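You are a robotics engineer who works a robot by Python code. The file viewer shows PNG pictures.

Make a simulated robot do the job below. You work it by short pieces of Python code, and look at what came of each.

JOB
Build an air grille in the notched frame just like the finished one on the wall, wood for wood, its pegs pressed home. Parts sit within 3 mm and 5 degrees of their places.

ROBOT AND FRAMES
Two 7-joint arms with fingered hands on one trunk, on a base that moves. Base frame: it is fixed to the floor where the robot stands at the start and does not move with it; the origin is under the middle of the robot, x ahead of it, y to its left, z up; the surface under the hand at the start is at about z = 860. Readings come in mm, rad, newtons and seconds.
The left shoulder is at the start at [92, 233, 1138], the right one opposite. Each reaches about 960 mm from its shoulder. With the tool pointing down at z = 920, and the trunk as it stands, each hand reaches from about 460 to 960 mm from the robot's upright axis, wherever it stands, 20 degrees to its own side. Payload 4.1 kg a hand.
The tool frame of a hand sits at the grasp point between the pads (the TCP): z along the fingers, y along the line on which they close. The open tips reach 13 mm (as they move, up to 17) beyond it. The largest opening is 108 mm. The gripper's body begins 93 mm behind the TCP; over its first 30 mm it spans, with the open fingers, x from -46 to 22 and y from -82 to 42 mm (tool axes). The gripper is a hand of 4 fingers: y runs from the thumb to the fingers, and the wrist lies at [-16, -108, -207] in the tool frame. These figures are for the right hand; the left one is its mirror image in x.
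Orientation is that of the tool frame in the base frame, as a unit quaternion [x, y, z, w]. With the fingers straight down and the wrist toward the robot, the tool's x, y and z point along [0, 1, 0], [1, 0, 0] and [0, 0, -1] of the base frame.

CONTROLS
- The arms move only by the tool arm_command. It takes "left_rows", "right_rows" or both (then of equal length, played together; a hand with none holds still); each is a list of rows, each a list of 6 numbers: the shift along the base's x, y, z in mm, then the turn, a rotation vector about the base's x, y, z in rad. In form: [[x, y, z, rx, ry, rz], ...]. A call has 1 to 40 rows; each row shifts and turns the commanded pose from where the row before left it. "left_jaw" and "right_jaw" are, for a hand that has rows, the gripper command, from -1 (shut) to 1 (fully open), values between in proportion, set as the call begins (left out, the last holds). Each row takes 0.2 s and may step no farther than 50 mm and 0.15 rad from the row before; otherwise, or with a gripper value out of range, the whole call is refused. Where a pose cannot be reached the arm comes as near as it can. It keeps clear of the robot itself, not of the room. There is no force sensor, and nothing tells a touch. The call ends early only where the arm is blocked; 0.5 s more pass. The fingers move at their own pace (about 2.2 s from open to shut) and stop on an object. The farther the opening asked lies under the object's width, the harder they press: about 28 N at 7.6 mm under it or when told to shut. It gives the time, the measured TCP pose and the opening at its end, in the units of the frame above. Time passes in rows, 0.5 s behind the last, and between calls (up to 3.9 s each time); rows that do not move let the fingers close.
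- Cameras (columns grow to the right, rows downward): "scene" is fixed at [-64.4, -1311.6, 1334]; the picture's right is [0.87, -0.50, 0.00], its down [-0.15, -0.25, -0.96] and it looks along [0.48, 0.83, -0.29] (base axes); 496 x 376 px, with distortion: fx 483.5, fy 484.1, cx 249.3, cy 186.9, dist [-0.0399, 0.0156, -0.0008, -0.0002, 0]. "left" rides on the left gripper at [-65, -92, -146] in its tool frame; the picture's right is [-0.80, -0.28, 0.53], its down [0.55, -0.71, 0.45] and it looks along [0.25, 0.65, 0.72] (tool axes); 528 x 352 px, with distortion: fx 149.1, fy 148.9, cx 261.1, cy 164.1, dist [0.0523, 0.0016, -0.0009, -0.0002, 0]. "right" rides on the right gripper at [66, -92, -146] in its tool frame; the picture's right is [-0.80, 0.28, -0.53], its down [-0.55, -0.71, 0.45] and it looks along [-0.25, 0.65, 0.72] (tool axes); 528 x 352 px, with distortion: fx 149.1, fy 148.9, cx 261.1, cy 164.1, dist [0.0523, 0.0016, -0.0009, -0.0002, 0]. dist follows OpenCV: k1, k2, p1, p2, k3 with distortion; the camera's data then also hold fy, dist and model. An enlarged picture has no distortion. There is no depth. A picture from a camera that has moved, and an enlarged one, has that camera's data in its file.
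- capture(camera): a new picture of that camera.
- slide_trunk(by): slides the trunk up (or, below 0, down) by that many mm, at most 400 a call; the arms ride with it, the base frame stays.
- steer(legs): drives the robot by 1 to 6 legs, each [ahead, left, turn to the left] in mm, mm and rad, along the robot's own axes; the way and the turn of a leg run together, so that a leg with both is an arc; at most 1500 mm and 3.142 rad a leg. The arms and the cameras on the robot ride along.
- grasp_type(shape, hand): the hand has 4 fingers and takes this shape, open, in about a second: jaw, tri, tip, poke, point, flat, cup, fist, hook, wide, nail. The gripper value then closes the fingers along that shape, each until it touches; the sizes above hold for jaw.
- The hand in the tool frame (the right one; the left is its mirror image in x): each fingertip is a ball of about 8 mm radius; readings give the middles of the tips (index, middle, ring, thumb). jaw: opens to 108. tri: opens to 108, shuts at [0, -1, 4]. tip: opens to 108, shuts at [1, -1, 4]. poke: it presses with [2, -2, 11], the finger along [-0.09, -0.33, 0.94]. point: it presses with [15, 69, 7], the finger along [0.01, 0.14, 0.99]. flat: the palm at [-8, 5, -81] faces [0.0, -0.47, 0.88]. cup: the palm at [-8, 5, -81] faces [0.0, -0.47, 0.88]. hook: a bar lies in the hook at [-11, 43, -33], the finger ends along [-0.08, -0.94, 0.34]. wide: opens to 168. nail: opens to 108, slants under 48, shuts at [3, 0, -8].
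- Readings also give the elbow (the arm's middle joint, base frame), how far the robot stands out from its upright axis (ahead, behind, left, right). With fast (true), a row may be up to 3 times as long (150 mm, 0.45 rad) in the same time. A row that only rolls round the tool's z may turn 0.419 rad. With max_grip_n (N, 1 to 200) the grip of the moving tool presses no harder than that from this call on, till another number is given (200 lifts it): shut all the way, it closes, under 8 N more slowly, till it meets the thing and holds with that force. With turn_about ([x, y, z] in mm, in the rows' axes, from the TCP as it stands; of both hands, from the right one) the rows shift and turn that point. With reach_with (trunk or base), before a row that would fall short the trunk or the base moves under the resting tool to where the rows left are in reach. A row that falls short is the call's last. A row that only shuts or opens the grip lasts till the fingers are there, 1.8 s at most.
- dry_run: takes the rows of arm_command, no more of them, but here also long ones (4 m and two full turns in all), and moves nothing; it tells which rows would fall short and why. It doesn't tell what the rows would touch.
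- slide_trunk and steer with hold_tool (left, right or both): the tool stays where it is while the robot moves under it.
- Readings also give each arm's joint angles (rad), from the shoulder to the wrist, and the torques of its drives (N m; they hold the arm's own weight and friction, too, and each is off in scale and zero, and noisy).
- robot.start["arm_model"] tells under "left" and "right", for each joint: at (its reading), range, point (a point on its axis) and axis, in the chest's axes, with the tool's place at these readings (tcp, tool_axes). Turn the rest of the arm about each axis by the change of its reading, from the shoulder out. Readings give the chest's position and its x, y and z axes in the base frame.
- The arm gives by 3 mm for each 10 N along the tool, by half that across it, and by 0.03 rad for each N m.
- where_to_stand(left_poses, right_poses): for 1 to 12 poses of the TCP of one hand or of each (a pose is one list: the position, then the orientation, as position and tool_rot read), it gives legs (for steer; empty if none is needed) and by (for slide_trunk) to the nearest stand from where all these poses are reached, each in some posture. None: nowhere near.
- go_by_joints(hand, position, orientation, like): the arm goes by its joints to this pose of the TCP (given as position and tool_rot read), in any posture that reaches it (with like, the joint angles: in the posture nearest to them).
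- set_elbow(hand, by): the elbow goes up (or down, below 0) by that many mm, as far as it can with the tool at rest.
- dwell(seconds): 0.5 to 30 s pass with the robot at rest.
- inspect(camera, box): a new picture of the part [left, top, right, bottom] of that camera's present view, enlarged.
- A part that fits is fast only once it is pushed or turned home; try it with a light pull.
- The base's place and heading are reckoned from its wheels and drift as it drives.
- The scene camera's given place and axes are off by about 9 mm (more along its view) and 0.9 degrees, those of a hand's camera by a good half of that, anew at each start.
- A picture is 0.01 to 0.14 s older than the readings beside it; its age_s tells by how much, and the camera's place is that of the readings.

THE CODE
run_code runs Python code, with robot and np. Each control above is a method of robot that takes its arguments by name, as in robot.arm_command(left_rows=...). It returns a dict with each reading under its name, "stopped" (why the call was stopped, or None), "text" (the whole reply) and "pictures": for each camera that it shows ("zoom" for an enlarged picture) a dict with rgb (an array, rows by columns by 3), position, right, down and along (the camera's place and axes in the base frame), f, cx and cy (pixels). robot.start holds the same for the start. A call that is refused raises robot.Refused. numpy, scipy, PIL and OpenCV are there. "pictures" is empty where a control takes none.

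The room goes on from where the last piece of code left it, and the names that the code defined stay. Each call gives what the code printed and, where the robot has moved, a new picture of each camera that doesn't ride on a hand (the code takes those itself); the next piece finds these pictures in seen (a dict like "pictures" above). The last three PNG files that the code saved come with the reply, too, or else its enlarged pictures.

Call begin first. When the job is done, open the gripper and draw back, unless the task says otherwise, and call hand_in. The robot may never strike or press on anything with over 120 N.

Request:
begin()

```text
The code runs in /workdir/runs/start0.
clock: 0.0
left_position: [698.3, 64.2, 1191.3]
left_tool_rot: [0.708, 0.706, 0.0, -0.002]
left_finger_gap: 107.5
left_shape: jaw
left_fingertips: [[-10.1, 60.8, 4.3], [9.6, 61.6, 4.4], [27.7, 62.5, 0.0], [7.1, -60.7, 2.4]]
left_joint angles: [1.52, 0.552, -0.625, 1.632, 0.942, -1.981, 1.044]
left_joint torques: [23.88, 6.69, 8.78, 2.06, -0.88, 0.53, 0.03]
left_elbow: [463.9, 305.4, 1167.1]
right_position: [416.6, -489.8, 1061.2]
right_tool_rot: [0.707, 0.707, 0.0, -0.001]
right_finger_gap: 107.6
right_shape: jaw
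right_fingertips: [[8.1, 61.5, 3.9], [-10.3, 61.4, 3.7], [-27.7, 61.9, -0.5], [-7.4, -60.6, 2.3]]
right_joint angles: [0.419, 2.566, -0.935, 2.147, -0.417, 0.368, 2.594]
right_joint torques: [5.56, 13.53, 6.11, -5.3, 0.74, -0.79, 0.18]
right_elbow: [2.7, -470.0, 1416.5]
trunk travel left (down, up): [-625.0, 315.0]
robot x, y, heading: [2.7, 1.8, 0.0]
stands out: [780.0, 289.0, 381.0, 617.0]
chest position: [4.1, -1.0, 1119.0]
chest axes: [[1.0, 0.0, -0.0033], [0.0, 1.0, 0.0015], [0.0033, -0.0015, 1.0]]
at 0 s; pictures: scene
```

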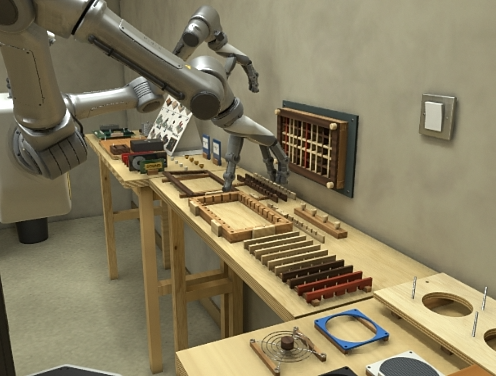

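```python
from PIL import Image
import cv2
def save(p,name,scale=1):
    im=Image.fromarray(p['rgb'])
    if scale!=1: im=im.resize((int(im.width*scale),int(im.height*scale)),Image.LANCZOS)
    im.save(name)
print(robot.start.keys())
r=robot.inspect(camera='scene',box=[260,90,380,210]); save(r['pictures']['zoom'],'a.png')
print(r['text'])
print({k:v for k,v in r['pictures']['zoom'].items() if k!='rgb'}, r['pictures']['zoom']['rgb'].shape)
r=robot.inspect(camera='scene',box=[150,140,390,320]); save(r['pictures']['zoom'],'b.png')
r=robot.capture(camera='left'); save(r['pictures']['left'],'c.png',2)
print({k:v for k,v in r['pictures']['left'].items() if k!='rgb'})
print(robot.start['arm_model'])
```

```text
dict_keys(['stopped', 'text', 'clock', 'left_position', 'left_tool_rot', 'left_finger_gap', 'left_shape', 'left_fingertips', 'left_joint angles', 'left_joint torques', 'left_elbow', 'right_position', 'right_tool_rot', 'right_finger_gap', 'right_shape', 'right_fingertips', 'right_joint angles', 'right_joint torques', 'right_elbow', 'trunk travel left (down, up)', 'robot x, y, heading', 'stands out', 'chest position', 'chest axes', 'pictures', 'arm_model'])
3.12 times; it has an f, cx and cy of its own
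{'position': array([  -64.4, -1311.6,  1334. ]), 'right': array([ 0.8667, -0.4988,  0.    ]), 'down': array([-0.1461, -0.2539, -0.9561]), 'along': array([ 0.477 ,  0.8287, -0.2929]), 'f': 1507.6, 'cx': 26.7, 'cy': 302.7, 'age_s': 0.042} (375, 496, 3)
{'position': array([ 6.0550e+02, -5.0000e-01,  1.3368e+03]), 'right': array([-0.2833, -0.7978, -0.5322]), 'down': array([-0.7054,  0.5493, -0.448 ]), 'along': array([ 0.6498,  0.2484, -0.7184]), 'f': 149.1, 'cx': 261.1, 'cy': 164.1, 'fy': 148.9, 'dist': array([ 0.0523,  0.0016, -0.0009, -0.0002,  0.    ]), 'model': 'radial', 'age_s': 0.038}
{'left': {'at': [1.52036, 0.55135, -0.62553, 1.63118, 0.9423, -1.98025, 1.04406], 'range': [[-1.15192, 2.96706], [-0.40143, 2.56563], [-2.56563, 2.56563], [0.03491, 2.51327], [-2.86234, 2.86234], [-2.00713, 2.00713], [-3.00197, 3.00197]], 'point': [[66.4, 167.3, 0.3], [88.0, 234.8, 20.0], [199.1, 263.8, 23.4], [464.2, 306.8, 50.3], [508.2, 229.6, 115.5], [581.2, 84.6, 283.8], [614.6, 84.6, 240.0]], 'axis': [[0.001, -0.9558, -0.2941], [0.0472, -0.2938, 0.9547], [-0.9673, -0.252, -0.0297], [0.1745, -0.5754, -0.799], [-0.1255, 0.7919, -0.5977], [-0.6874, -0.5038, -0.5231], [-0.6063, 0.0015, 0.7953]], 'slides': [False, False, False, False, False, False, False], 'tcp': [690.6, 68.1, 77.4], 'tool_axes': [[-0.0001, 1.0, -0.0019], [1.0, 0.0001, 0.0056], [0.0056, -0.0019, -1.0]]}, 'right': {'at': [0.41888, 2.56494, -0.93532, 2.14588, -0.41801, 0.36774, 2.59338], 'range': [[-1.15192, 2.96706], [-0.40143, 2.56563], [-2.56563, 2.56563], [0.03491, 2.51327], [-2.86234, 2.86234], [-2.00713, 2.00713], [-3.00197, 3.00197]], 'point': [[66.4, -164.0, 0.8], [75.2, -237.1, 2.7], [45.0, -301.4, 92.9], [-0.3, -470.2, 298.6], [91.8, -515.0, 258.0], [300.6, -501.6, 153.6], [333.9, -501.7, 109.8]], 'axis': [[-0.001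, -0.9549, 0.2969], [-0.9123, -0.1208, -0.3913], [-0.2627, -0.5605, 0.7854], [0.5477, 0.5835, 0.5996], [0.8095, -0.1883, -0.5562], [0.4147, 0.8539, 0.3144], [0.6059, -0.0013, -0.7955]], 'slides': [False, False, False, False, False, False, False], 'tcp': [409.9, -485.7, -52.8], 'tool_axes': [[0.0, 1.0, -0.0017], [1.0, 0.0, 0.0051], [0.0051, -0.0017, -1.0]]}}
at 0 s; pictures: a.png, b.png, c.png
```

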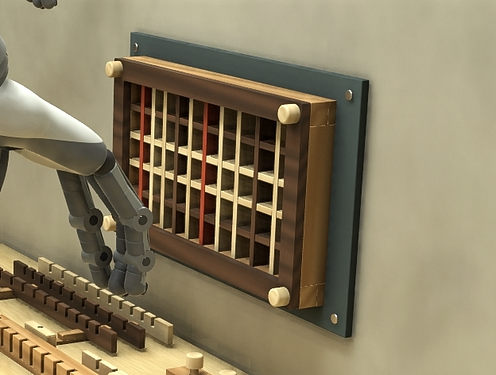

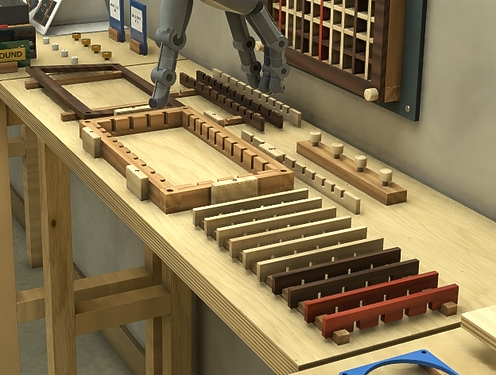

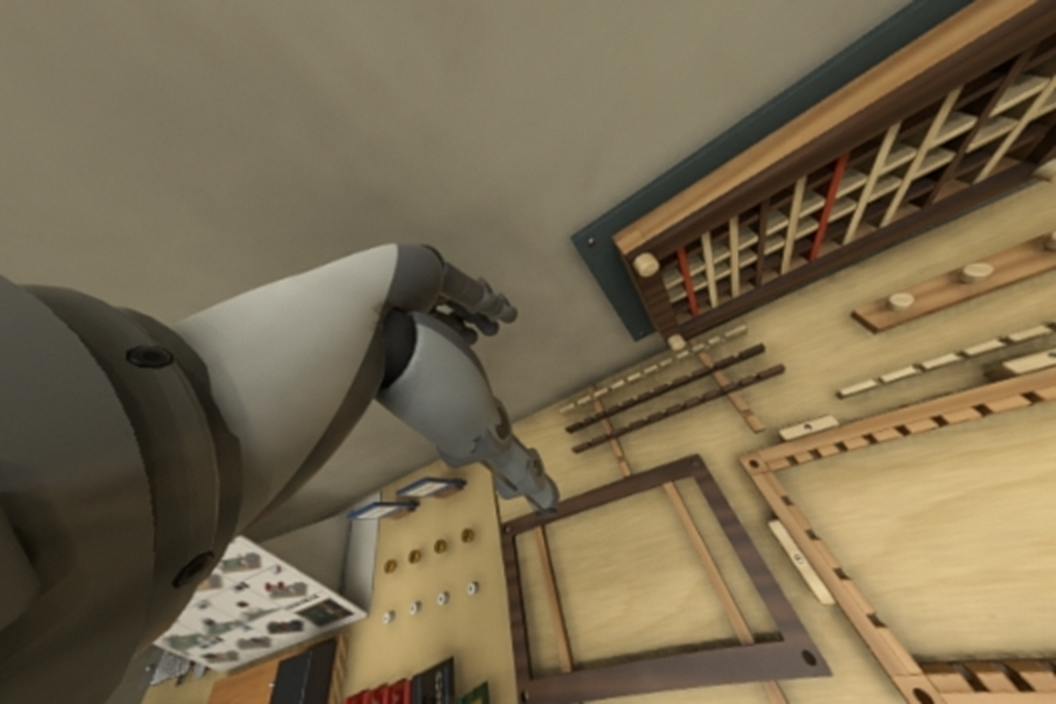

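```python
r=robot.capture(camera='right'); save(r['pictures']['right'],'a.png',2)
r=robot.inspect(camera='left',box=[280,0,528,190]); save(r['pictures']['zoom'],'b.png',2)
print(r['text'],r['pictures']['zoom']['rgb'].shape)
r=robot.inspect(camera='left',box=[250,130,528,352]); save(r['pictures']['zoom'],'c.png',2)
print(r['text'],r['pictures']['zoom']['rgb'].shape)
print({k:v for k,v in r['pictures']['zoom'].items() if k!='rgb'})
```

```text
1.96 times; it has an f, cx and cy of its own (354, 528, 3)
1.69 times; it has an f, cx and cy of its own (354, 528, 3)
{'position': array([ 6.0550e+02, -5.0000e-01,  1.3368e+03]), 'right': array([-0.2833, -0.7978, -0.5322]), 'down': array([-0.7054,  0.5493, -0.448 ]), 'along': array([ 0.6498,  0.2484, -0.7184]), 'f': 252.2, 'cx': 81.0, 'cy': 57.4, 'age_s': 0.038}
at 0 s; pictures: a.png, b.png, c.png
```

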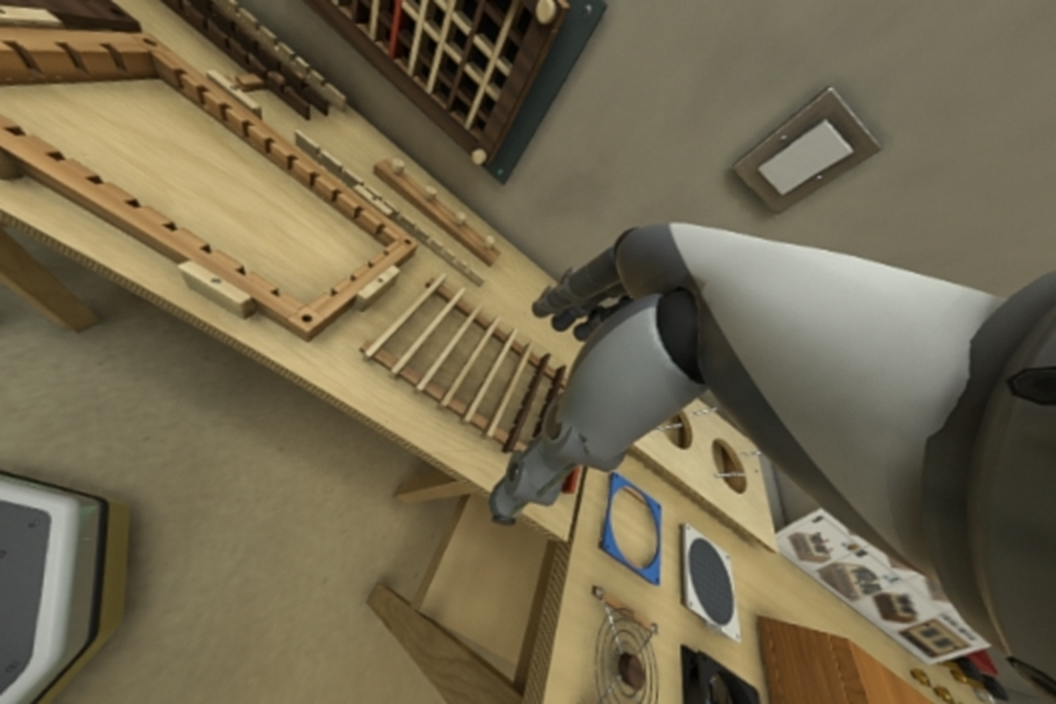

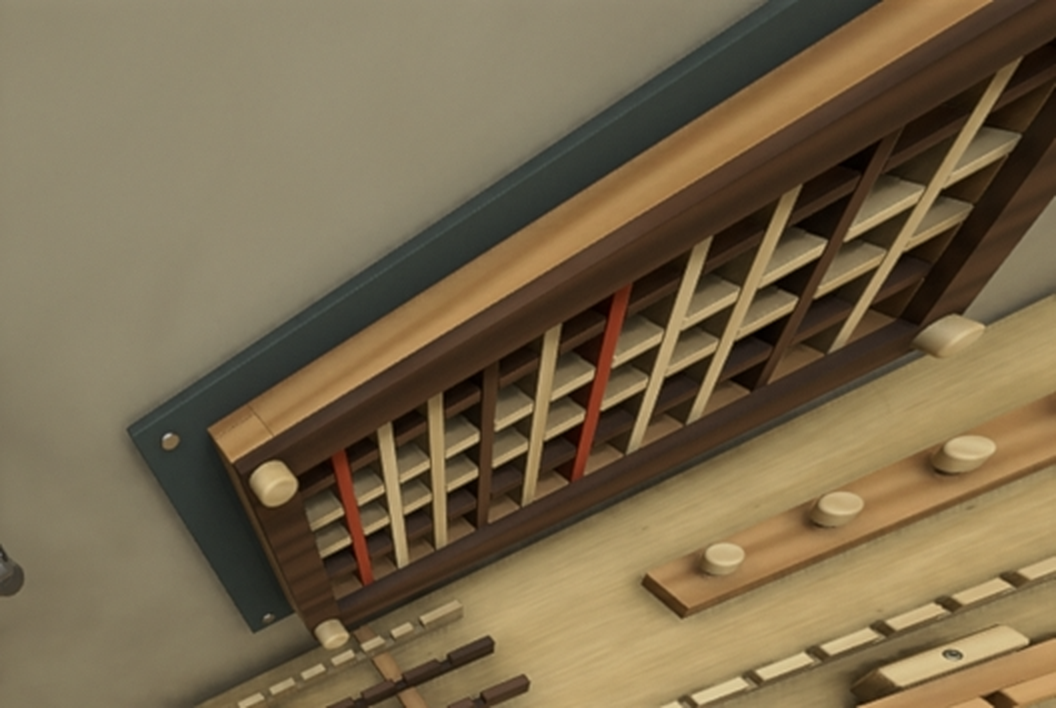

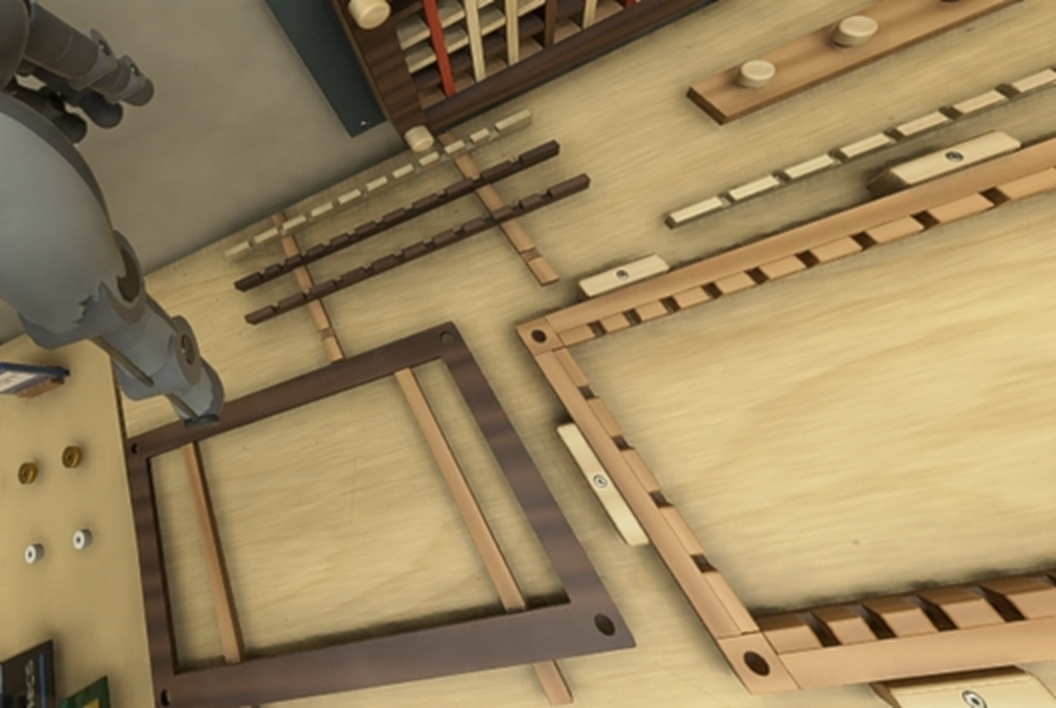

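```python
import time, os
print(os.getcwd(), os.cpu_count())
from scipy.spatial.transform import Rotation as Rot
np.set_printoptions(precision=2,suppress=True,linewidth=160)
def camR(p): return np.array([p['right'],p['down'],p['along']],float).T
def proj(p,X):
    X=np.asarray(X,float); sh=X.shape[:-1]
    c=(X.reshape(-1,3)-p['position'])@camR(p)
    z=np.where(c[:,2]>1e-3,c[:,2],np.nan)
    x=c[:,0]/z;y=c[:,1]/z
    if 'dist' in p:
        k1,k2,p1,p2,k3=p['dist'];r2=x*x+y*y
        d=1+k1*r2+k2*r2*r2+k3*r2**3
        x,y=x*d+2*p1*x*y+p2*(r2+2*x*x), y*d+p1*(r2+2*y*y)+2*p2*x*y
    return np.stack([p['f']*x+p['cx'],p.get('fy',p['f'])*y+p['cy']],-1).reshape(sh+(2,))
def ray(p,uv):
    uv=np.asarray(uv,float).reshape(-1,2)
    x=(uv[:,0]-p['cx'])/p['f'];y=(uv[:,1]-p['cy'])/p.get('fy',p['f'])
    if 'dist' in p:
        k1,k2,p1,p2,k3=p['dist'];x0,y0=x.copy(),y.copy()
        for i in range(40):
            r2=x*x+y*y;d=1+k1*r2+k2*r2*r2+k3*r2**3
            x=(x0-(2*p1*x*y+p2*(r2+2*x*x)))/d;y=(y0-(p1*(r2+2*y*y)+2*p2*x*y))/d
    d=np.stack([x,y,np.ones_like(x)],-1)@camR(p).T
    return d/np.linalg.norm(d,axis=1,keepdims=True)
def onz(p,uv,z):
    d=ray(p,uv);t=(z-p['position'][2])/d[:,2]
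    return p['position']+d*t[:,None]
def topview(ps,z,xr,yr,res=1.0):
    # image: up = +x, left = +y
    xs=np.arange(xr[1],xr[0],-res);ys=np.arange(yr[1],yr[0],-res)
    Y,X=np.meshgrid(ys,xs);P=np.stack([X,Y,np.full_like(X,z)],-1)
    out=np.zeros(X.shape+(3,),np.uint8)
    if isinstance(ps,dict): ps=[ps]
    for p in ps:
        uv=np.nan_to_num(proj(p,P),nan=-1e4).astype(np.float32)
        h,w=p['rgb'].shape[:2]
        m=(uv[...,0]>=0)&(uv[...,0]<=w-1)&(uv[...,1]>=0)&(uv[...,1]<=h-1)
        im=cv2.remap(p['rgb'],uv[...,0],uv[...,1],cv2.INTER_CUBIC)
        out[m]=im[m]
    return out
def grid(im,xr,yr,res,step=50):
    im=im.copy()
    for x in np.arange(np.ceil(xr[0]/step)*step,xr[1],step):
        v=int(round((xr[1]-x)/res)); cv2.line(im,(0,v),(12,v),(0,255,255),1); cv2.putText(im,str(int(x)),(14,v+4),0,0.4,(0,255,255),1)
        for y in np.arange(np.ceil(yr[0]/step)*step,yr[1],step):
            u=int(round((yr[1]-y)/res)); cv2.drawMarker(im,(u,v),(0,255,255),0,5,1)
    for y in np.arange(np.ceil(yr[0]/step)*step,yr[1],step):
        u=int(round((yr[1]-y)/res)); cv2.line(im,(u,0),(u,12),(0,255,255),1); cv2.putText(im,str(int(y)),(u-12,24),0,0.4,(0,255,255),1)
    return im
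def savetop(ps,z,xr,yr,res,name,step=50):
    Image.fromarray(grid(topview(ps,z,xr,yr,res),xr,yr,res,step)).save(name)
t=time.time()
L=robot.capture(camera='left')['pictures']['left'];R=robot.capture(camera='right')['pictures']['right']
print(time.time()-t)
t=time.time()
zl=[robot.inspect(camera='left',box=b)['pictures']['zoom'] for b in ([250,130,528,352],[280,0,528,190])]
zr=[robot.inspect(camera='right',box=b)['pictures']['zoom'] for b in ([0,0,264,176],[130,100,394,276])]
print(time.time()-t)
savetop([L]+zl,880,(350,1000),(-700,600),1.0,'a.png')
savetop([R]+zr,880,(350,1000),(-700,600),1.0,'b.png')
```

```text
/workdir/runs/start0 2
1.7053189277648926
3.128943681716919
at 0 s; pictures: a.png, b.png
```

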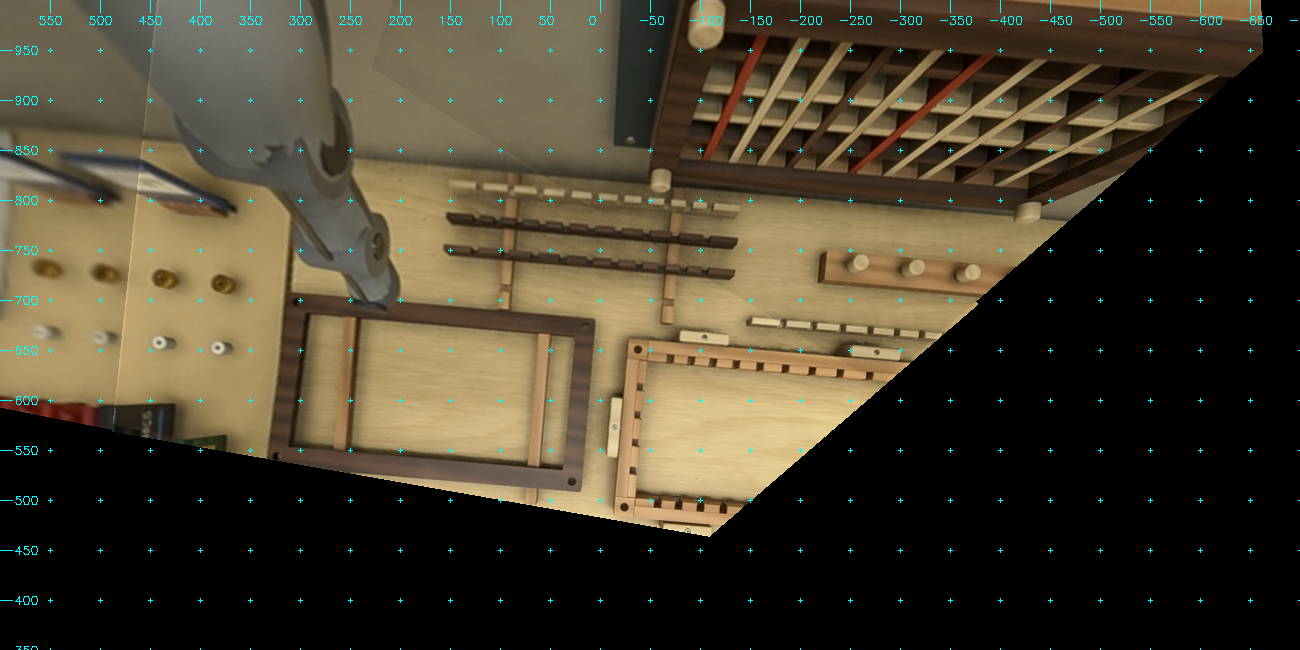

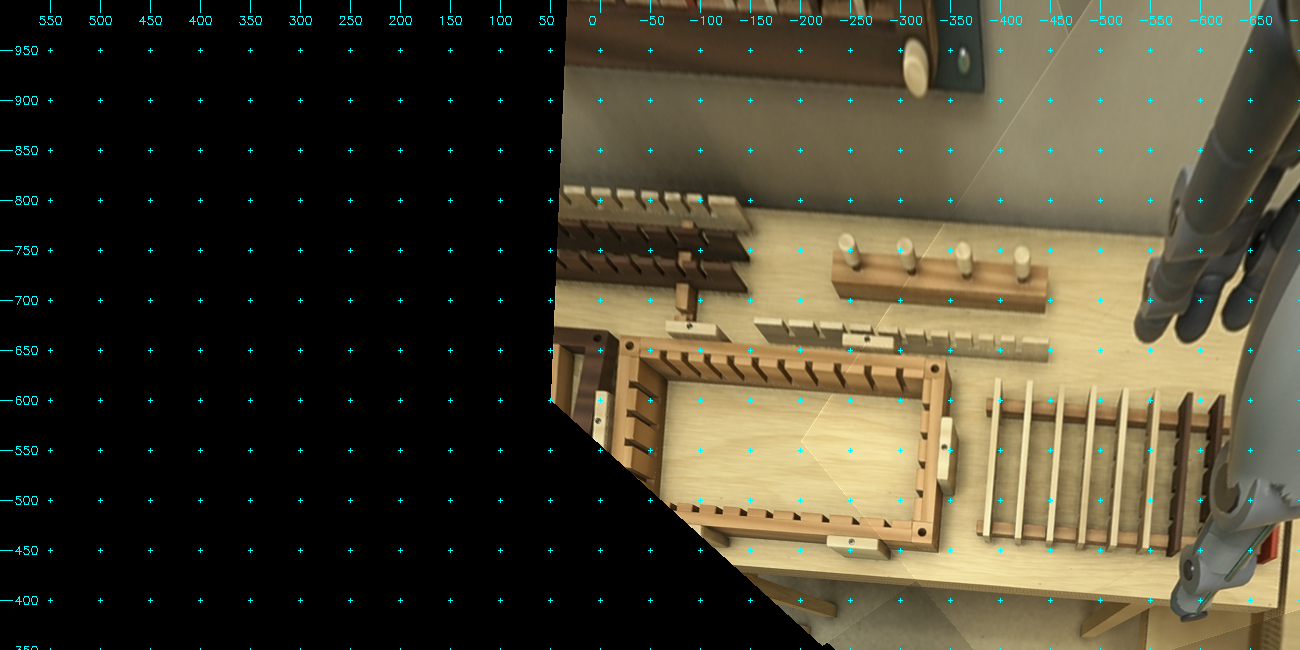

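```python
def tri(obs):
    A=np.zeros((3,3));b=np.zeros(3)
    for p,uv in obs:
        d=ray(p,uv)[0];M=np.eye(3)-np.outer(d,d);A+=M;b+=M@p['position']
    X=np.linalg.solve(A,b)
    return X,[float(np.linalg.norm(np.cross(X-p['position'],ray(p,uv)[0]))) for p,uv in obs]
zs=robot.inspect(camera='scene',box=[260,90,380,210])['pictures']['zoom']
print('TL peg',tri([(zs,(113,69)),(zl[1],(272/2,484/2))]))
print('BL peg',tri([(zs,(109,223)),(zl[1],(329/2,634/2))]))
print('BR peg',tri([(zs,(277,297)),(zl[1],(958/2,335/2)),(R,(478/2,157/2))]))
print('TR peg',tri([(zs,(287,114)),(R,(545/2,10/2))]))
print('board TL',tri([(zs,(131,33)),(zl[1],(128/2,430/2))]))
print('board BR',tri([(zs,(347,337)),(R,(503/2,183/2))]))
ST={}
def upd(r):
    for k,v in r.items():
        if k not in('pictures','text'): ST[k]=v
    if r.get('stopped'): print('STOPPED:',r['stopped'])
    return r
upd(robot.start)
def pos(h): return np.array(ST[h+'_position'],float)
def rot(h): return Rot.from_quat(ST[h+'_tool_rot'])
R0=Rot.from_matrix(np.array([[0,1,0],[1,0,0],[0,0,-1]],float).T)
def Rz(deg): return Rot.from_rotvec([0,0,np.radians(deg)])
def Rx(deg): return Rot.from_rotvec([np.radians(deg),0,0])
def Ry(deg): return Rot.from_rotvec([0,np.radians(deg),0])
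def mkrows(p0,r0,p1,r1,step=40,rstep=0.13,n=None):
    d=np.asarray(p1,float)-p0;rv=(r1*r0.inv()).as_rotvec()
    if n is None: n=int(max(1,np.ceil(np.linalg.norm(d)/step),np.ceil(np.linalg.norm(rv)/rstep)))
    return [list(map(float,np.r_[d/n,rv/n]))]*n
print(repr(robot.start['left_position']),repr(robot.start['left_tool_rot']))
r=robot.capture(camera='left');print(r.keys(),r['text'])
r=robot.dry_run(right_rows=mkrows(pos('right'),rot('right'),[560,-250,1050],R0));print(r['text'])
r=robot.dry_run(right_rows=mkrows(pos('right'),rot('right'),[540,-500,950],Rz(86)*R0));print(r['text'])
r=robot.dry_run(left_rows=mkrows(pos('left'),rot('left'),[700,50,950],R0));print(r['text'])
```

```text
TL peg (array([ 771.03,  -45.97, 1120.54]), [8.068470384263824, 8.068470384263605])
BL peg (array([772.93, -44.47, 960.07]), [9.376815859293185, 9.376815859293])
BR peg (array([ 747.59, -345.34,  967.55]), [10.84671653964632, 2.4388430865016524, 8.656176738865668])
TR peg (array([ 738.05, -348.81, 1127.99]), [9.306718132845454, 9.30671813284529])
board TL (array([ 816.31,   -9.98, 1152.01]), [9.803721291032238, 9.803721291032215])
board BR (array([ 787.34, -389.41,  937.92]), [10.26600760656812, 10.266007606568412])
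[698.3, 64.2, 1191.3] [0.708, 0.706, 0.0, -0.002]
dict_keys(['stopped', 'text', 'taken', 'pictures']) taken
right hand would fall short: row 3, 4, 5, 6, 7 (row 3: joint 2, 7 at its end (1 is at the shoulder); short by 31.0 mm and 0.017 rad; another posture of the arm reaches the last pose; with reach_with the robot looks for a place from which the rows are in reach)
right fingertips at the last pose, as now bent (base frame): [[620.0, -239.0, 1047.0], [621.0, -258.0, 1047.0], [621.0, -276.0, 1051.0], [498.0, -255.0, 1049.0]]
every row is in reach
right fingertips at the last pose, as now bent (base frame): [[534.0, -436.0, 946.0], [553.0, -436.0, 947.0], [571.0, -437.0, 951.0], [542.0, -559.0, 948.0]]
every row is in reach
left fingertips at the last pose, as now bent (base frame): [[759.0, 43.0, 946.0], [759.0, 62.0, 946.0], [760.0, 80.0, 950.0], [637.0, 59.0, 948.0]]
at 0 s; pictures: scene, 014_zoom.png
```

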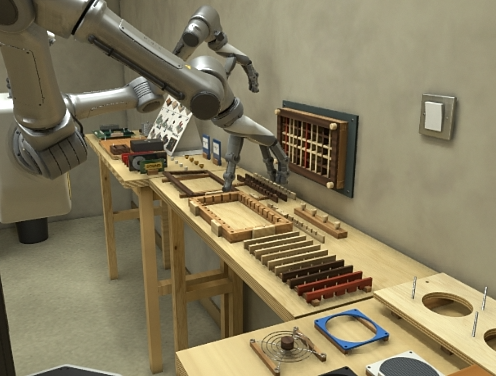

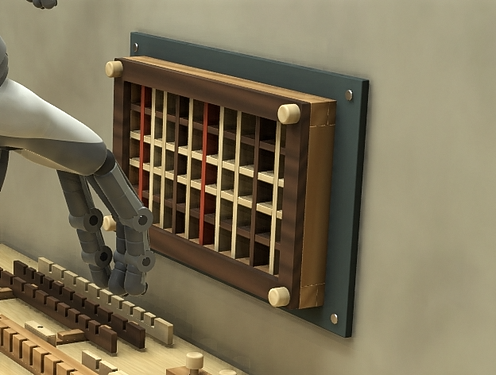

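```python
def cmd(h,rows,jaw=None,**kw):
    a={h+'_rows':rows}
    if jaw is not None: a[h+'_jaw']=float(jaw)
    a.update(kw)
    return upd(robot.arm_command(**a))
def move(h,p1,r1=None,jaw=None,step=40,rstep=0.13,n=None,check=True,verbose=True,**kw):
    if r1 is None: r1=rot(h)
    rows=mkrows(pos(h),rot(h),p1,r1,step,rstep,n)
    if check:
        t=robot.dry_run(**{h+'_rows':rows[:40]})['text']
        if 'every row is in reach' not in t:
            print('NOT MOVED',t); return None
    r=cmd(h,rows,jaw,**kw)
    if verbose: print(h,'at',pos(h),'err',pos(h)-p1,'rot err deg',np.degrees((rot(h)*r1.inv()).as_rotvec()),'gap',ST[h+'_finger_gap'])
    return r
def cap(h): return robot.capture(camera=h)['pictures'][h]
def zoom(h,box): return robot.inspect(camera=h,box=[float(b) for b in box])['pictures']['zoom']
r=move('left',[610,150,1020],R0,jaw=-0.5)
print(r['text'])
r=move('right',[540,-450,1020],Rz(86)*R0,jaw=-0.5)
print(r['text'])
L=cap('left');R=cap('right');save(L,'a.png',2);save(R,'b.png',2)
```

```text
left at [ 608.   156.2 1023.3] err [-2.   6.2  3.3] rot err deg [0. 0. 0.] gap 28.8
clock: 2.5
left_position: [608.0, 156.2, 1023.3]
left_tool_rot: [0.707, 0.707, 0.0, 0.0]
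left_finger_gap: 28.8
left_shape: jaw
left_fingertips: [[-8.1, 21.4, 3.9], [10.4, 21.3, 3.7], [27.9, 21.5, 0.5], [1.2, -22.4, 2.6]]
left_joint angles: [1.216, 0.991, -0.871, 2.246, 1.019, -1.705, 1.368]
left_joint torques: [19.68, 7.04, 10.24, 0.5, -1.19, 0.28, 0.03]
left_elbow: [389.7, 475.9, 1109.3]
right_position: [416.5, -489.4, 1061.6]
right_tool_rot: [0.707, 0.707, 0.0, -0.001]
right_finger_gap: 107.6
right_shape: jaw
right_fingertips: [[8.1, 61.5, 3.9], [-10.3, 61.4, 3.7], [-27.7, 61.9, -0.5], [-7.4, -60.6, 2.3]]
right_joint angles: [0.415, 2.566, -0.934, 2.143, -0.41, 0.37, 2.587]
right_joint torques: [4.66, 13.17, 6.17, -5.83, 0.76, -0.74, 0.18]
right_elbow: [4.6, -472.0, 1414.0]
left joints allow a turn about the tool's z of: [4.189, -2.443]
trunk travel left (down, up): [-625.0, 315.0]
robot x, y, heading: [2.7, 1.8, 0.0]
stands out: [671.0, 289.0, 551.0, 616.0]
chest position: [2.6, -1.0, 1117.8]
chest axes: [[1.0, 0.0, -0.0028], [0.0, 1.0, 0.0008], [0.0028, -0.0008, 1.0]]
right at [ 540.3 -446.7 1018.5] err [ 0.3  3.3 -1.5] rot err deg [-0.   -0.11  0.1 ] gap 27.5
clock: 5.5
left_position: [608.8, 154.7, 1023.0]
left_tool_rot: [0.707, 0.707, 0.001, 0.001]
left_finger_gap: 29.1
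left_shape: jaw
left_fingertips: [[-8.1, 21.4, 3.9], [10.4, 21.3, 3.7], [27.9, 21.5, 0.5], [1.2, -22.4, 2.6]]
left_joint angles: [1.216, 0.993, -0.871, 2.251, 1.018, -1.705, 1.37]
left_joint torques: [19.29, 6.7, 9.74, 0.47, -1.25, 0.43, 0.02]
left_elbow: [387.2, 478.7, 1114.6]
right_position: [540.3, -446.7, 1018.5]
right_tool_rot: [0.034, 0.999, 0.0, 0.001]
right_finger_gap: 27.5
right_shape: jaw
right_fingertips: [[8.7, 20.5, 4.7], [-9.8, 21.5, 3.6], [-26.7, 22.4, 0.0], [-0.6, -22.2, 3.3]]
right_joint angles: [0.824, 1.464, -0.611, 1.333, -0.956, 1.625, 1.766]
right_joint torques: [18.14, 15.89, 9.28, -0.17, 1.32, -0.15, 0.22]
right_elbow: [227.2, -596.5, 1135.7]
right joints allow a turn about the tool's z of: [1.047, -4.887]
trunk travel left (down, up): [-625.0, 315.0]
robot x, y, heading: [2.7, 1.8, 0.0]
stands out: [670.0, 289.0, 551.0, 677.0]
chest position: [4.0, -0.9, 1117.3]
chest axes: [[1.0, 0.0001, -0.0034], [-0.0001, 1.0, 0.0013], [0.0034, -0.0013, 1.0]]
at 5 s; pictures: scene, a.png, b.png
```

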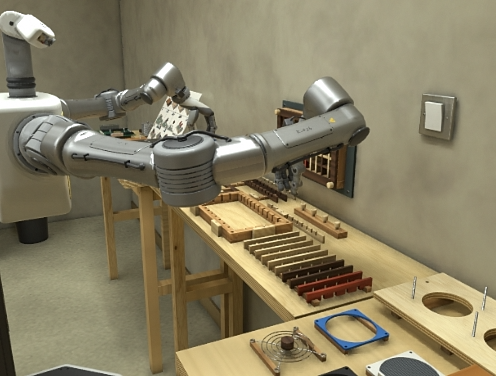

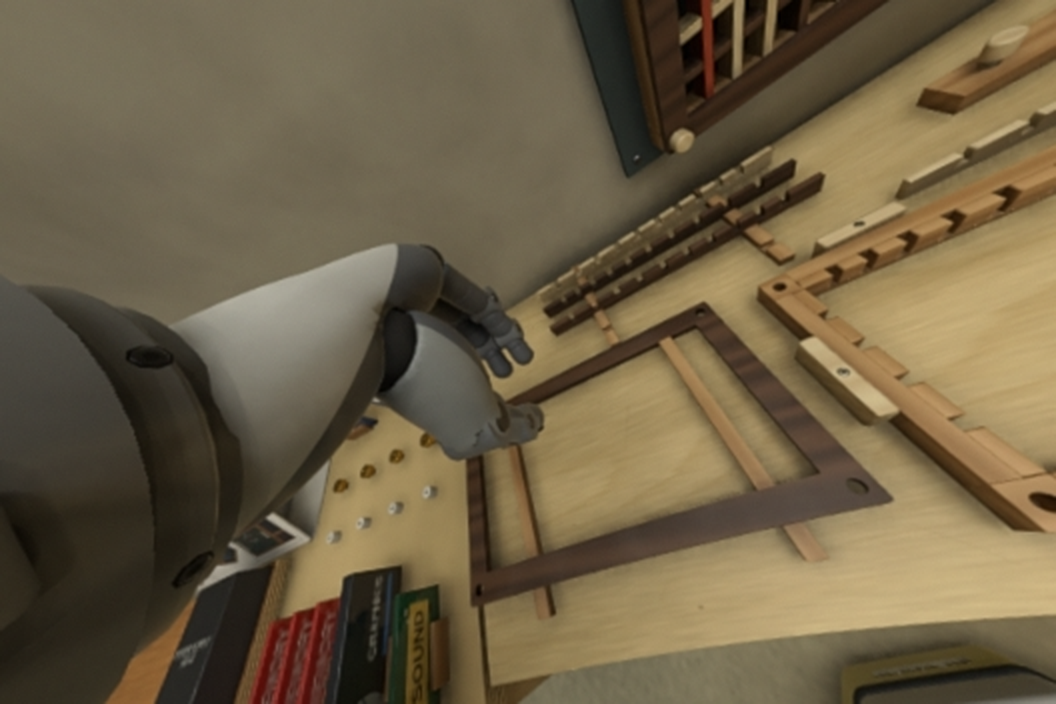

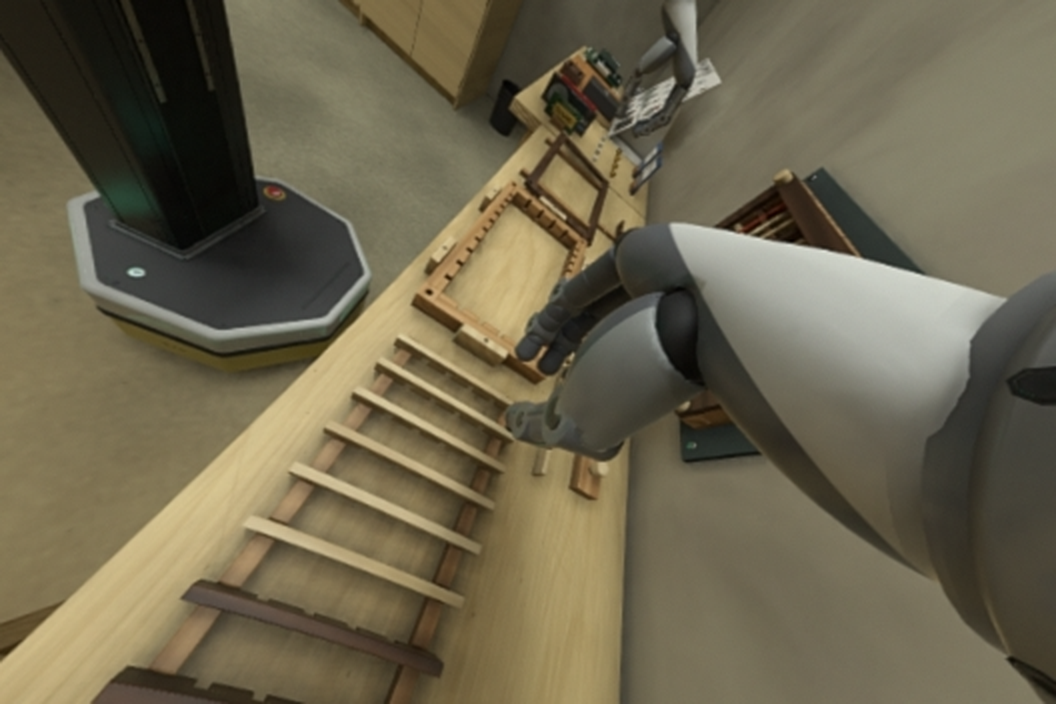

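```python
for i in range(4):
    r=upd(robot.dwell(seconds=1.0)); print(r['clock'],r['left_position'],r['left_tool_rot'],r['right_position'],r['right_tool_rot'],r['chest position'])
for d in ([0,0,0],[0,0,0],[0,-5,0],[0,0,0],[0,-1,0],[0,1,0],[0,0,-1],[1,0,0],[0,0,0]):
    r=cmd('left',[d+[0,0,0]]); print(d,r['clock'],r['left_position'],r['left_tool_rot'],r['right_position'],r['chest position'])
```

```text
6.5 [607.7, 155.1, 1023.1] [0.707, 0.707, 0.0, 0.0] [540.8, -446.7, 1018.4] [0.035, 0.999, 0.001, -0.001] [3.3, -1.5, 1119.7]
7.5 [607.7, 155.1, 1023.1] [0.707, 0.707, 0.0, 0.0] [540.8, -446.7, 1018.4] [0.035, 0.999, 0.001, -0.001] [3.3, -1.5, 1119.7]
8.5 [607.7, 155.1, 1023.1] [0.707, 0.707, 0.0, 0.0] [540.8, -446.7, 1018.4] [0.035, 0.999, 0.001, -0.001] [3.3, -1.5, 1119.7]
9.5 [607.7, 155.1, 1023.1] [0.707, 0.707, 0.0, 0.0] [540.8, -446.7, 1018.4] [0.035, 0.999, 0.001, -0.001] [3.3, -1.5, 1119.7]
[0, 0, 0] 9.7 [607.7, 155.1, 1023.0] [0.707, 0.707, 0.0, 0.0] [540.8, -446.7, 1018.4] [3.3, -1.5, 1119.7]
[0, 0, 0] 10.0 [607.7, 155.1, 1023.1] [0.707, 0.707, 0.0, 0.0] [540.8, -446.7, 1018.4] [3.3, -1.5, 1119.7]
[0, -5, 0] 10.6 [608.3, 149.2, 1022.3] [0.707, 0.707, 0.001, 0.001] [541.2, -447.6, 1018.0] [3.4, -1.8, 1119.6]
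[0, 0, 0] 10.9 [608.0, 149.6, 1022.2] [0.707, 0.707, 0.0, 0.0] [541.1, -447.2, 1018.3] [3.2, -1.4, 1119.7]
[0, -1, 0] 11.7 [608.9, 147.7, 1022.1] [0.707, 0.707, 0.0, 0.0] [541.1, -447.3, 1018.2] [3.3, -1.5, 1119.6]
[0, 1, 0] 12.0 [608.9, 147.7, 1022.0] [0.707, 0.707, 0.0, 0.0] [541.1, -447.4, 1018.2] [3.3, -1.6, 1119.7]
[0, 0, -1] 12.5 [609.3, 148.1, 1020.3] [0.707, 0.707, 0.0, 0.0] [541.1, -447.4, 1018.2] [3.3, -1.5, 1119.6]
[1, 0, 0] 13.0 [609.7, 147.6, 1020.5] [0.707, 0.707, 0.0, 0.0] [541.1, -447.4, 1018.2] [3.3, -1.5, 1119.7]
[0, 0, 0] 13.3 [609.6, 147.6, 1020.5] [0.707, 0.707, 0.0, 0.0] [541.1, -447.4, 1018.2] [3.3, -1.5, 1119.7]
at 13 s; pictures: scene
```

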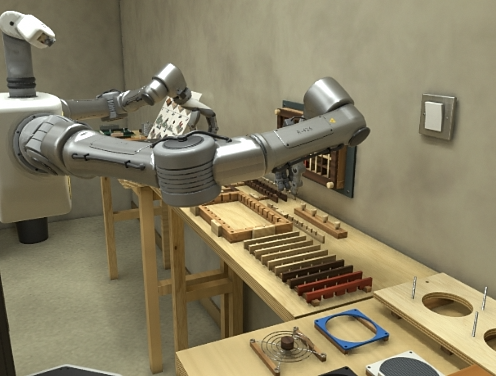

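```python
def zoomat(h,p,X,w=88):
    u,v=proj(p,X); hh=w*352/528
    W,H=p['rgb'].shape[1],p['rgb'].shape[0]
    l=np.clip(u-w/2,0,W-w);t=np.clip(v-hh/2,0,H-hh)
    return zoom(h,[l,t,l+w,t+hh])
L=cap('left')
z1=zoom('left',[370,100,470,166]);z2=zoom('left',[420,170,528,242]);z3=zoom('left',[330,66,430,132]);z4=zoom('left',[260,110,360,176])
def montage(ps,name,cols=2,scale=1.5):
    ims=[p['rgb'] if isinstance(p,dict) else p for p in ps]
    h=max(i.shape[0] for i in ims);w=max(i.shape[1] for i in ims)
    rows=(len(ims)+cols-1)//cols
    out=np.zeros((rows*h,cols*w,3),np.uint8)
    for k,i in enumerate(ims): out[(k//cols)*h:(k//cols)*h+i.shape[0],(k%cols)*w:(k%cols)*w+i.shape[1]]=i
    im=Image.fromarray(out)
    if scale!=1: im=im.resize((int(im.width*scale),int(im.height*scale)),Image.LANCZOS)
    im.save(name)
montage([z1,z2,z3,z4],'a.png')
R=cap('right')
z1=zoom('right',[200,90,300,156]);z2=zoom('right',[170,150,270,216]);z3=zoom('right',[90,240,250,346]);z4=zoom('right',[240,190,340,256])
montage([z1,z2,z3,z4],'b.png')
```

```text
at 13 s; pictures: a.png, b.png
```

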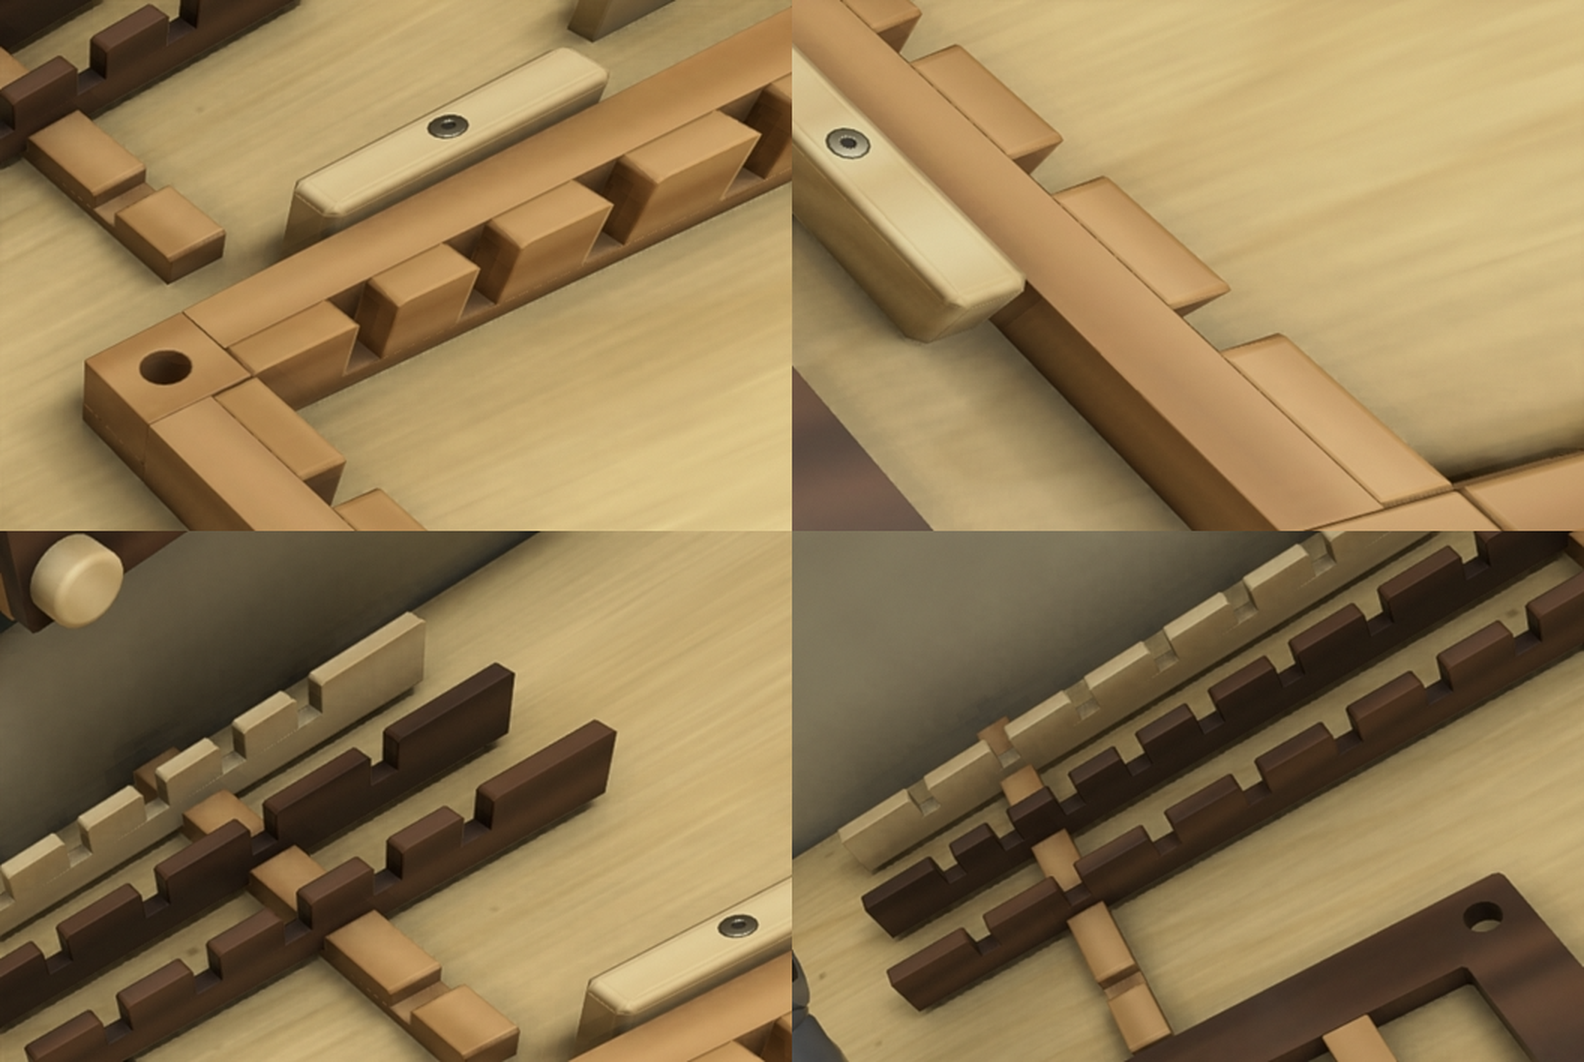

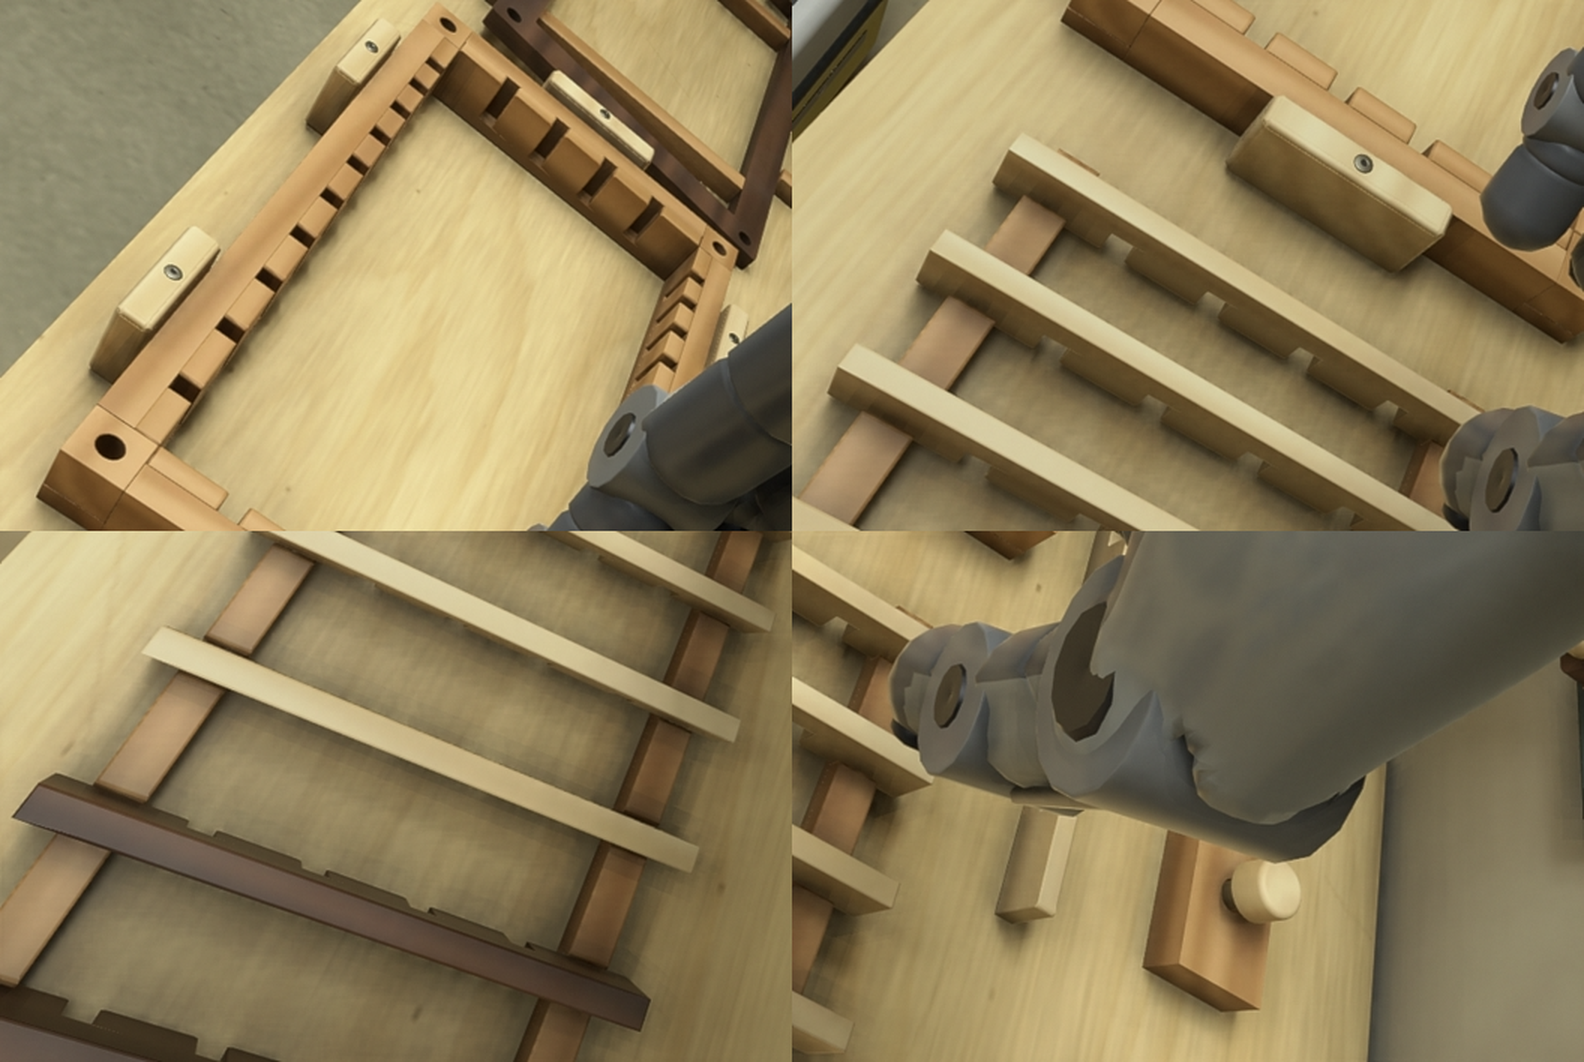

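```python
from scipy import ndimage as ndi, optimize as opt
import pickle
NOM={}  # nominal camera mount in the tool frame
def _orth(M):
    U,S,Vt=np.linalg.svd(M);return U@Vt
NOM['left']=(np.array([-65,-92,-146.]),_orth(np.array([[-0.80,-0.28,0.53],[0.55,-0.71,0.45],[0.25,0.65,0.72]]).T))
NOM['right']=(np.array([66,-92,-146.]),_orth(np.array([[-0.80,0.28,-0.53],[-0.55,-0.71,0.45],[-0.25,0.65,0.72]]).T))
for h,p in(('left',L),('right',R)):
    Rt=rot(h).as_matrix()
    print(h,Rt.T@(p['position']-pos(h)),'\n',np.round(Rt.T@camR(p),4).tolist())
LM={'A':[648,-39,888],'B':[496,-26,888],'C':[622,-337,888],'D':[465,-324,888],
    's1':[659,-100,888],'s2':[640,-273,888],'s3':[548,-347,888],'s4':[456,-254,888],'s5':[472,-88,888],'s6':[572,-14,888],
    'cA':[673,15,878],'cB':[519,28,878],'cC':[699,305,878],'cD':[545,323,878]}
LM={k:np.array(v,float) for k,v in LM.items()}
def patch(p,X,half=14,res=0.1):
    return topview(p,X[2],(X[0]-half,X[0]+half),(X[1]-half,X[1]+half),res)
def findcircle(p,X,rad=(3.2,4.6),search=9,res=0.1):
    half=search+6
    im=patch(p,X,half,res);g=im.astype(np.float32).mean(2);valid=ndi.binary_erosion(im.sum(2)>0,iterations=6)
    g=np.log(g+15);g=ndi.gaussian_filter(g,2.0)
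    gy,gx=np.gradient(g);gx*=valid;gy*=valid
    m=np.hypot(gx,gy)+1e-9;s=np.minimum(m,0.02)/m
    gx2,gy2=(gx*s).astype(np.float32),(gy*s).astype(np.float32)
    best=None;th=np.linspace(0,2*np.pi,120,endpoint=False)
    for r in np.arange(rad[0],rad[1]+.01,0.2):
        n=int(r/res)+2;kx=np.zeros((2*n+1,2*n+1),np.float32);ky=kx.copy()
        for t in th:
            i=int(round(n+r/res*np.sin(t)));j=int(round(n+r/res*np.cos(t)));kx[i,j]+=np.cos(t);ky[i,j]+=np.sin(t)
        sc=(cv2.filter2D(gx2,-1,kx,borderType=0)+cv2.filter2D(gy2,-1,ky,borderType=0))/120
        b=int(6/res);sc[:b]=0;sc[-b:]=0;sc[:,:b]=0;sc[:,-b:]=0
        i,j=np.unravel_index(sc.argmax(),sc.shape)
        if best is None or sc[i,j]>best[0]: best=(sc[i,j],j,i,r/res)
    def f(q):
        xx=q[0]+q[2]*np.cos(th);yy=q[1]+q[2]*np.sin(th)
        v=ndi.map_coordinates(gx,[yy,xx],order=1)*np.cos(th)+ndi.map_coordinates(gy,[yy,xx],order=1)*np.sin(th)
        return -np.mean(np.sign(v)*np.sqrt(np.abs(v)))
    q0=np.array(best[1:],float)
    q=opt.minimize(f,q0,method='Nelder-Mead',options=dict(initial_simplex=np.vstack([q0,q0+np.eye(3)*1.5]),xatol=0.05)).x
    W=np.array([X[0]+half-q[1]*res,X[1]+half-q[0]*res,X[2]])
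    vis=im.copy();cv2.circle(vis,(int(q[0]*8),int(q[1]*8)),int((q[2]+6)*8),(0,255,255),1,cv2.LINE_AA,3)
    return W,q[2]*res,best[0]/0.02,vis
def inview(p,X,m=12):
    u,v=proj(p,X);return (m<u<528-m) and (m<v<352-m)
out=[]
for h,p in(('left',L),('right',R)):
    for k,X in LM.items():
        if not inview(p,X): continue
        z=zoomat(h,p,X);W,r_,s,vis=findcircle(z,X);cv2.putText(vis,h[0]+k,(5,20),0,0.7,(255,255,255),2);out.append(vis)
        print(h,k,W,round(r_,2),round(s,2))
montage(out,'a.png',cols=6,scale=0.8)
```

```text
left [ -66.7  -92.8 -146.4] 
 [[-0.7987, 0.5477, 0.2489], [-0.2816, -0.7059, 0.65], [0.5318, 0.4491, 0.718]]
right [  65.66  -92.62 -145.04] 
 [[-0.7961, -0.5506, -0.2511], [0.2821, -0.7047, 0.6509], [-0.5354, 0.4472, 0.7163]]
left A [645.96 -36.89 888.  ] 4.11 1.0
left B [492.05 -23.45 888.  ] 4.15 1.0
left s1 [ 660.   -104.61  888.  ] 2.9 1.0
left s6 [571.27 -15.97 888.  ] 2.93 1.0
left cA [667.48  15.91 878.  ] 3.81 0.74
left cB [516.16  26.63 878.  ] 4.36 0.92
left cC [689.97 299.94 878.  ] 3.26 0.04
left cD [541.16 323.56 878.  ] 4.33 0.99
right A [643.7  -37.51 888.  ] 2.95 0.29
right B [487.28 -15.44 888.  ] 3.84 0.62
right C [ 626.68 -336.25  888.  ] 3.48 0.46
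right D [ 462.62 -319.13  888.  ] 4.13 1.0
right s1 [655.35 -92.58 888.  ] 2.47 0.45
right s2 [ 636.02 -281.48  888.  ] 3.9 0.4
right s3 [ 542.96 -337.81  888.  ] 3.04 1.0
right s4 [ 450.37 -246.49  888.  ] 3.07 1.0
right s5 [470.2  -89.36 888.  ] 1.11 0.4
right s6 [566.54  -6.25 888.  ] 4.19 0.57
right cA [669.43  16.68 878.  ] 3.95 0.99
right cB [520.75  23.81 878.  ] 3.53 0.38
right cC [708.66 305.39 878.  ] 2.94 0.6
right cD [549.31 313.35 878.  ] 3.84 0.7
at 13 s; pictures: a.png
```

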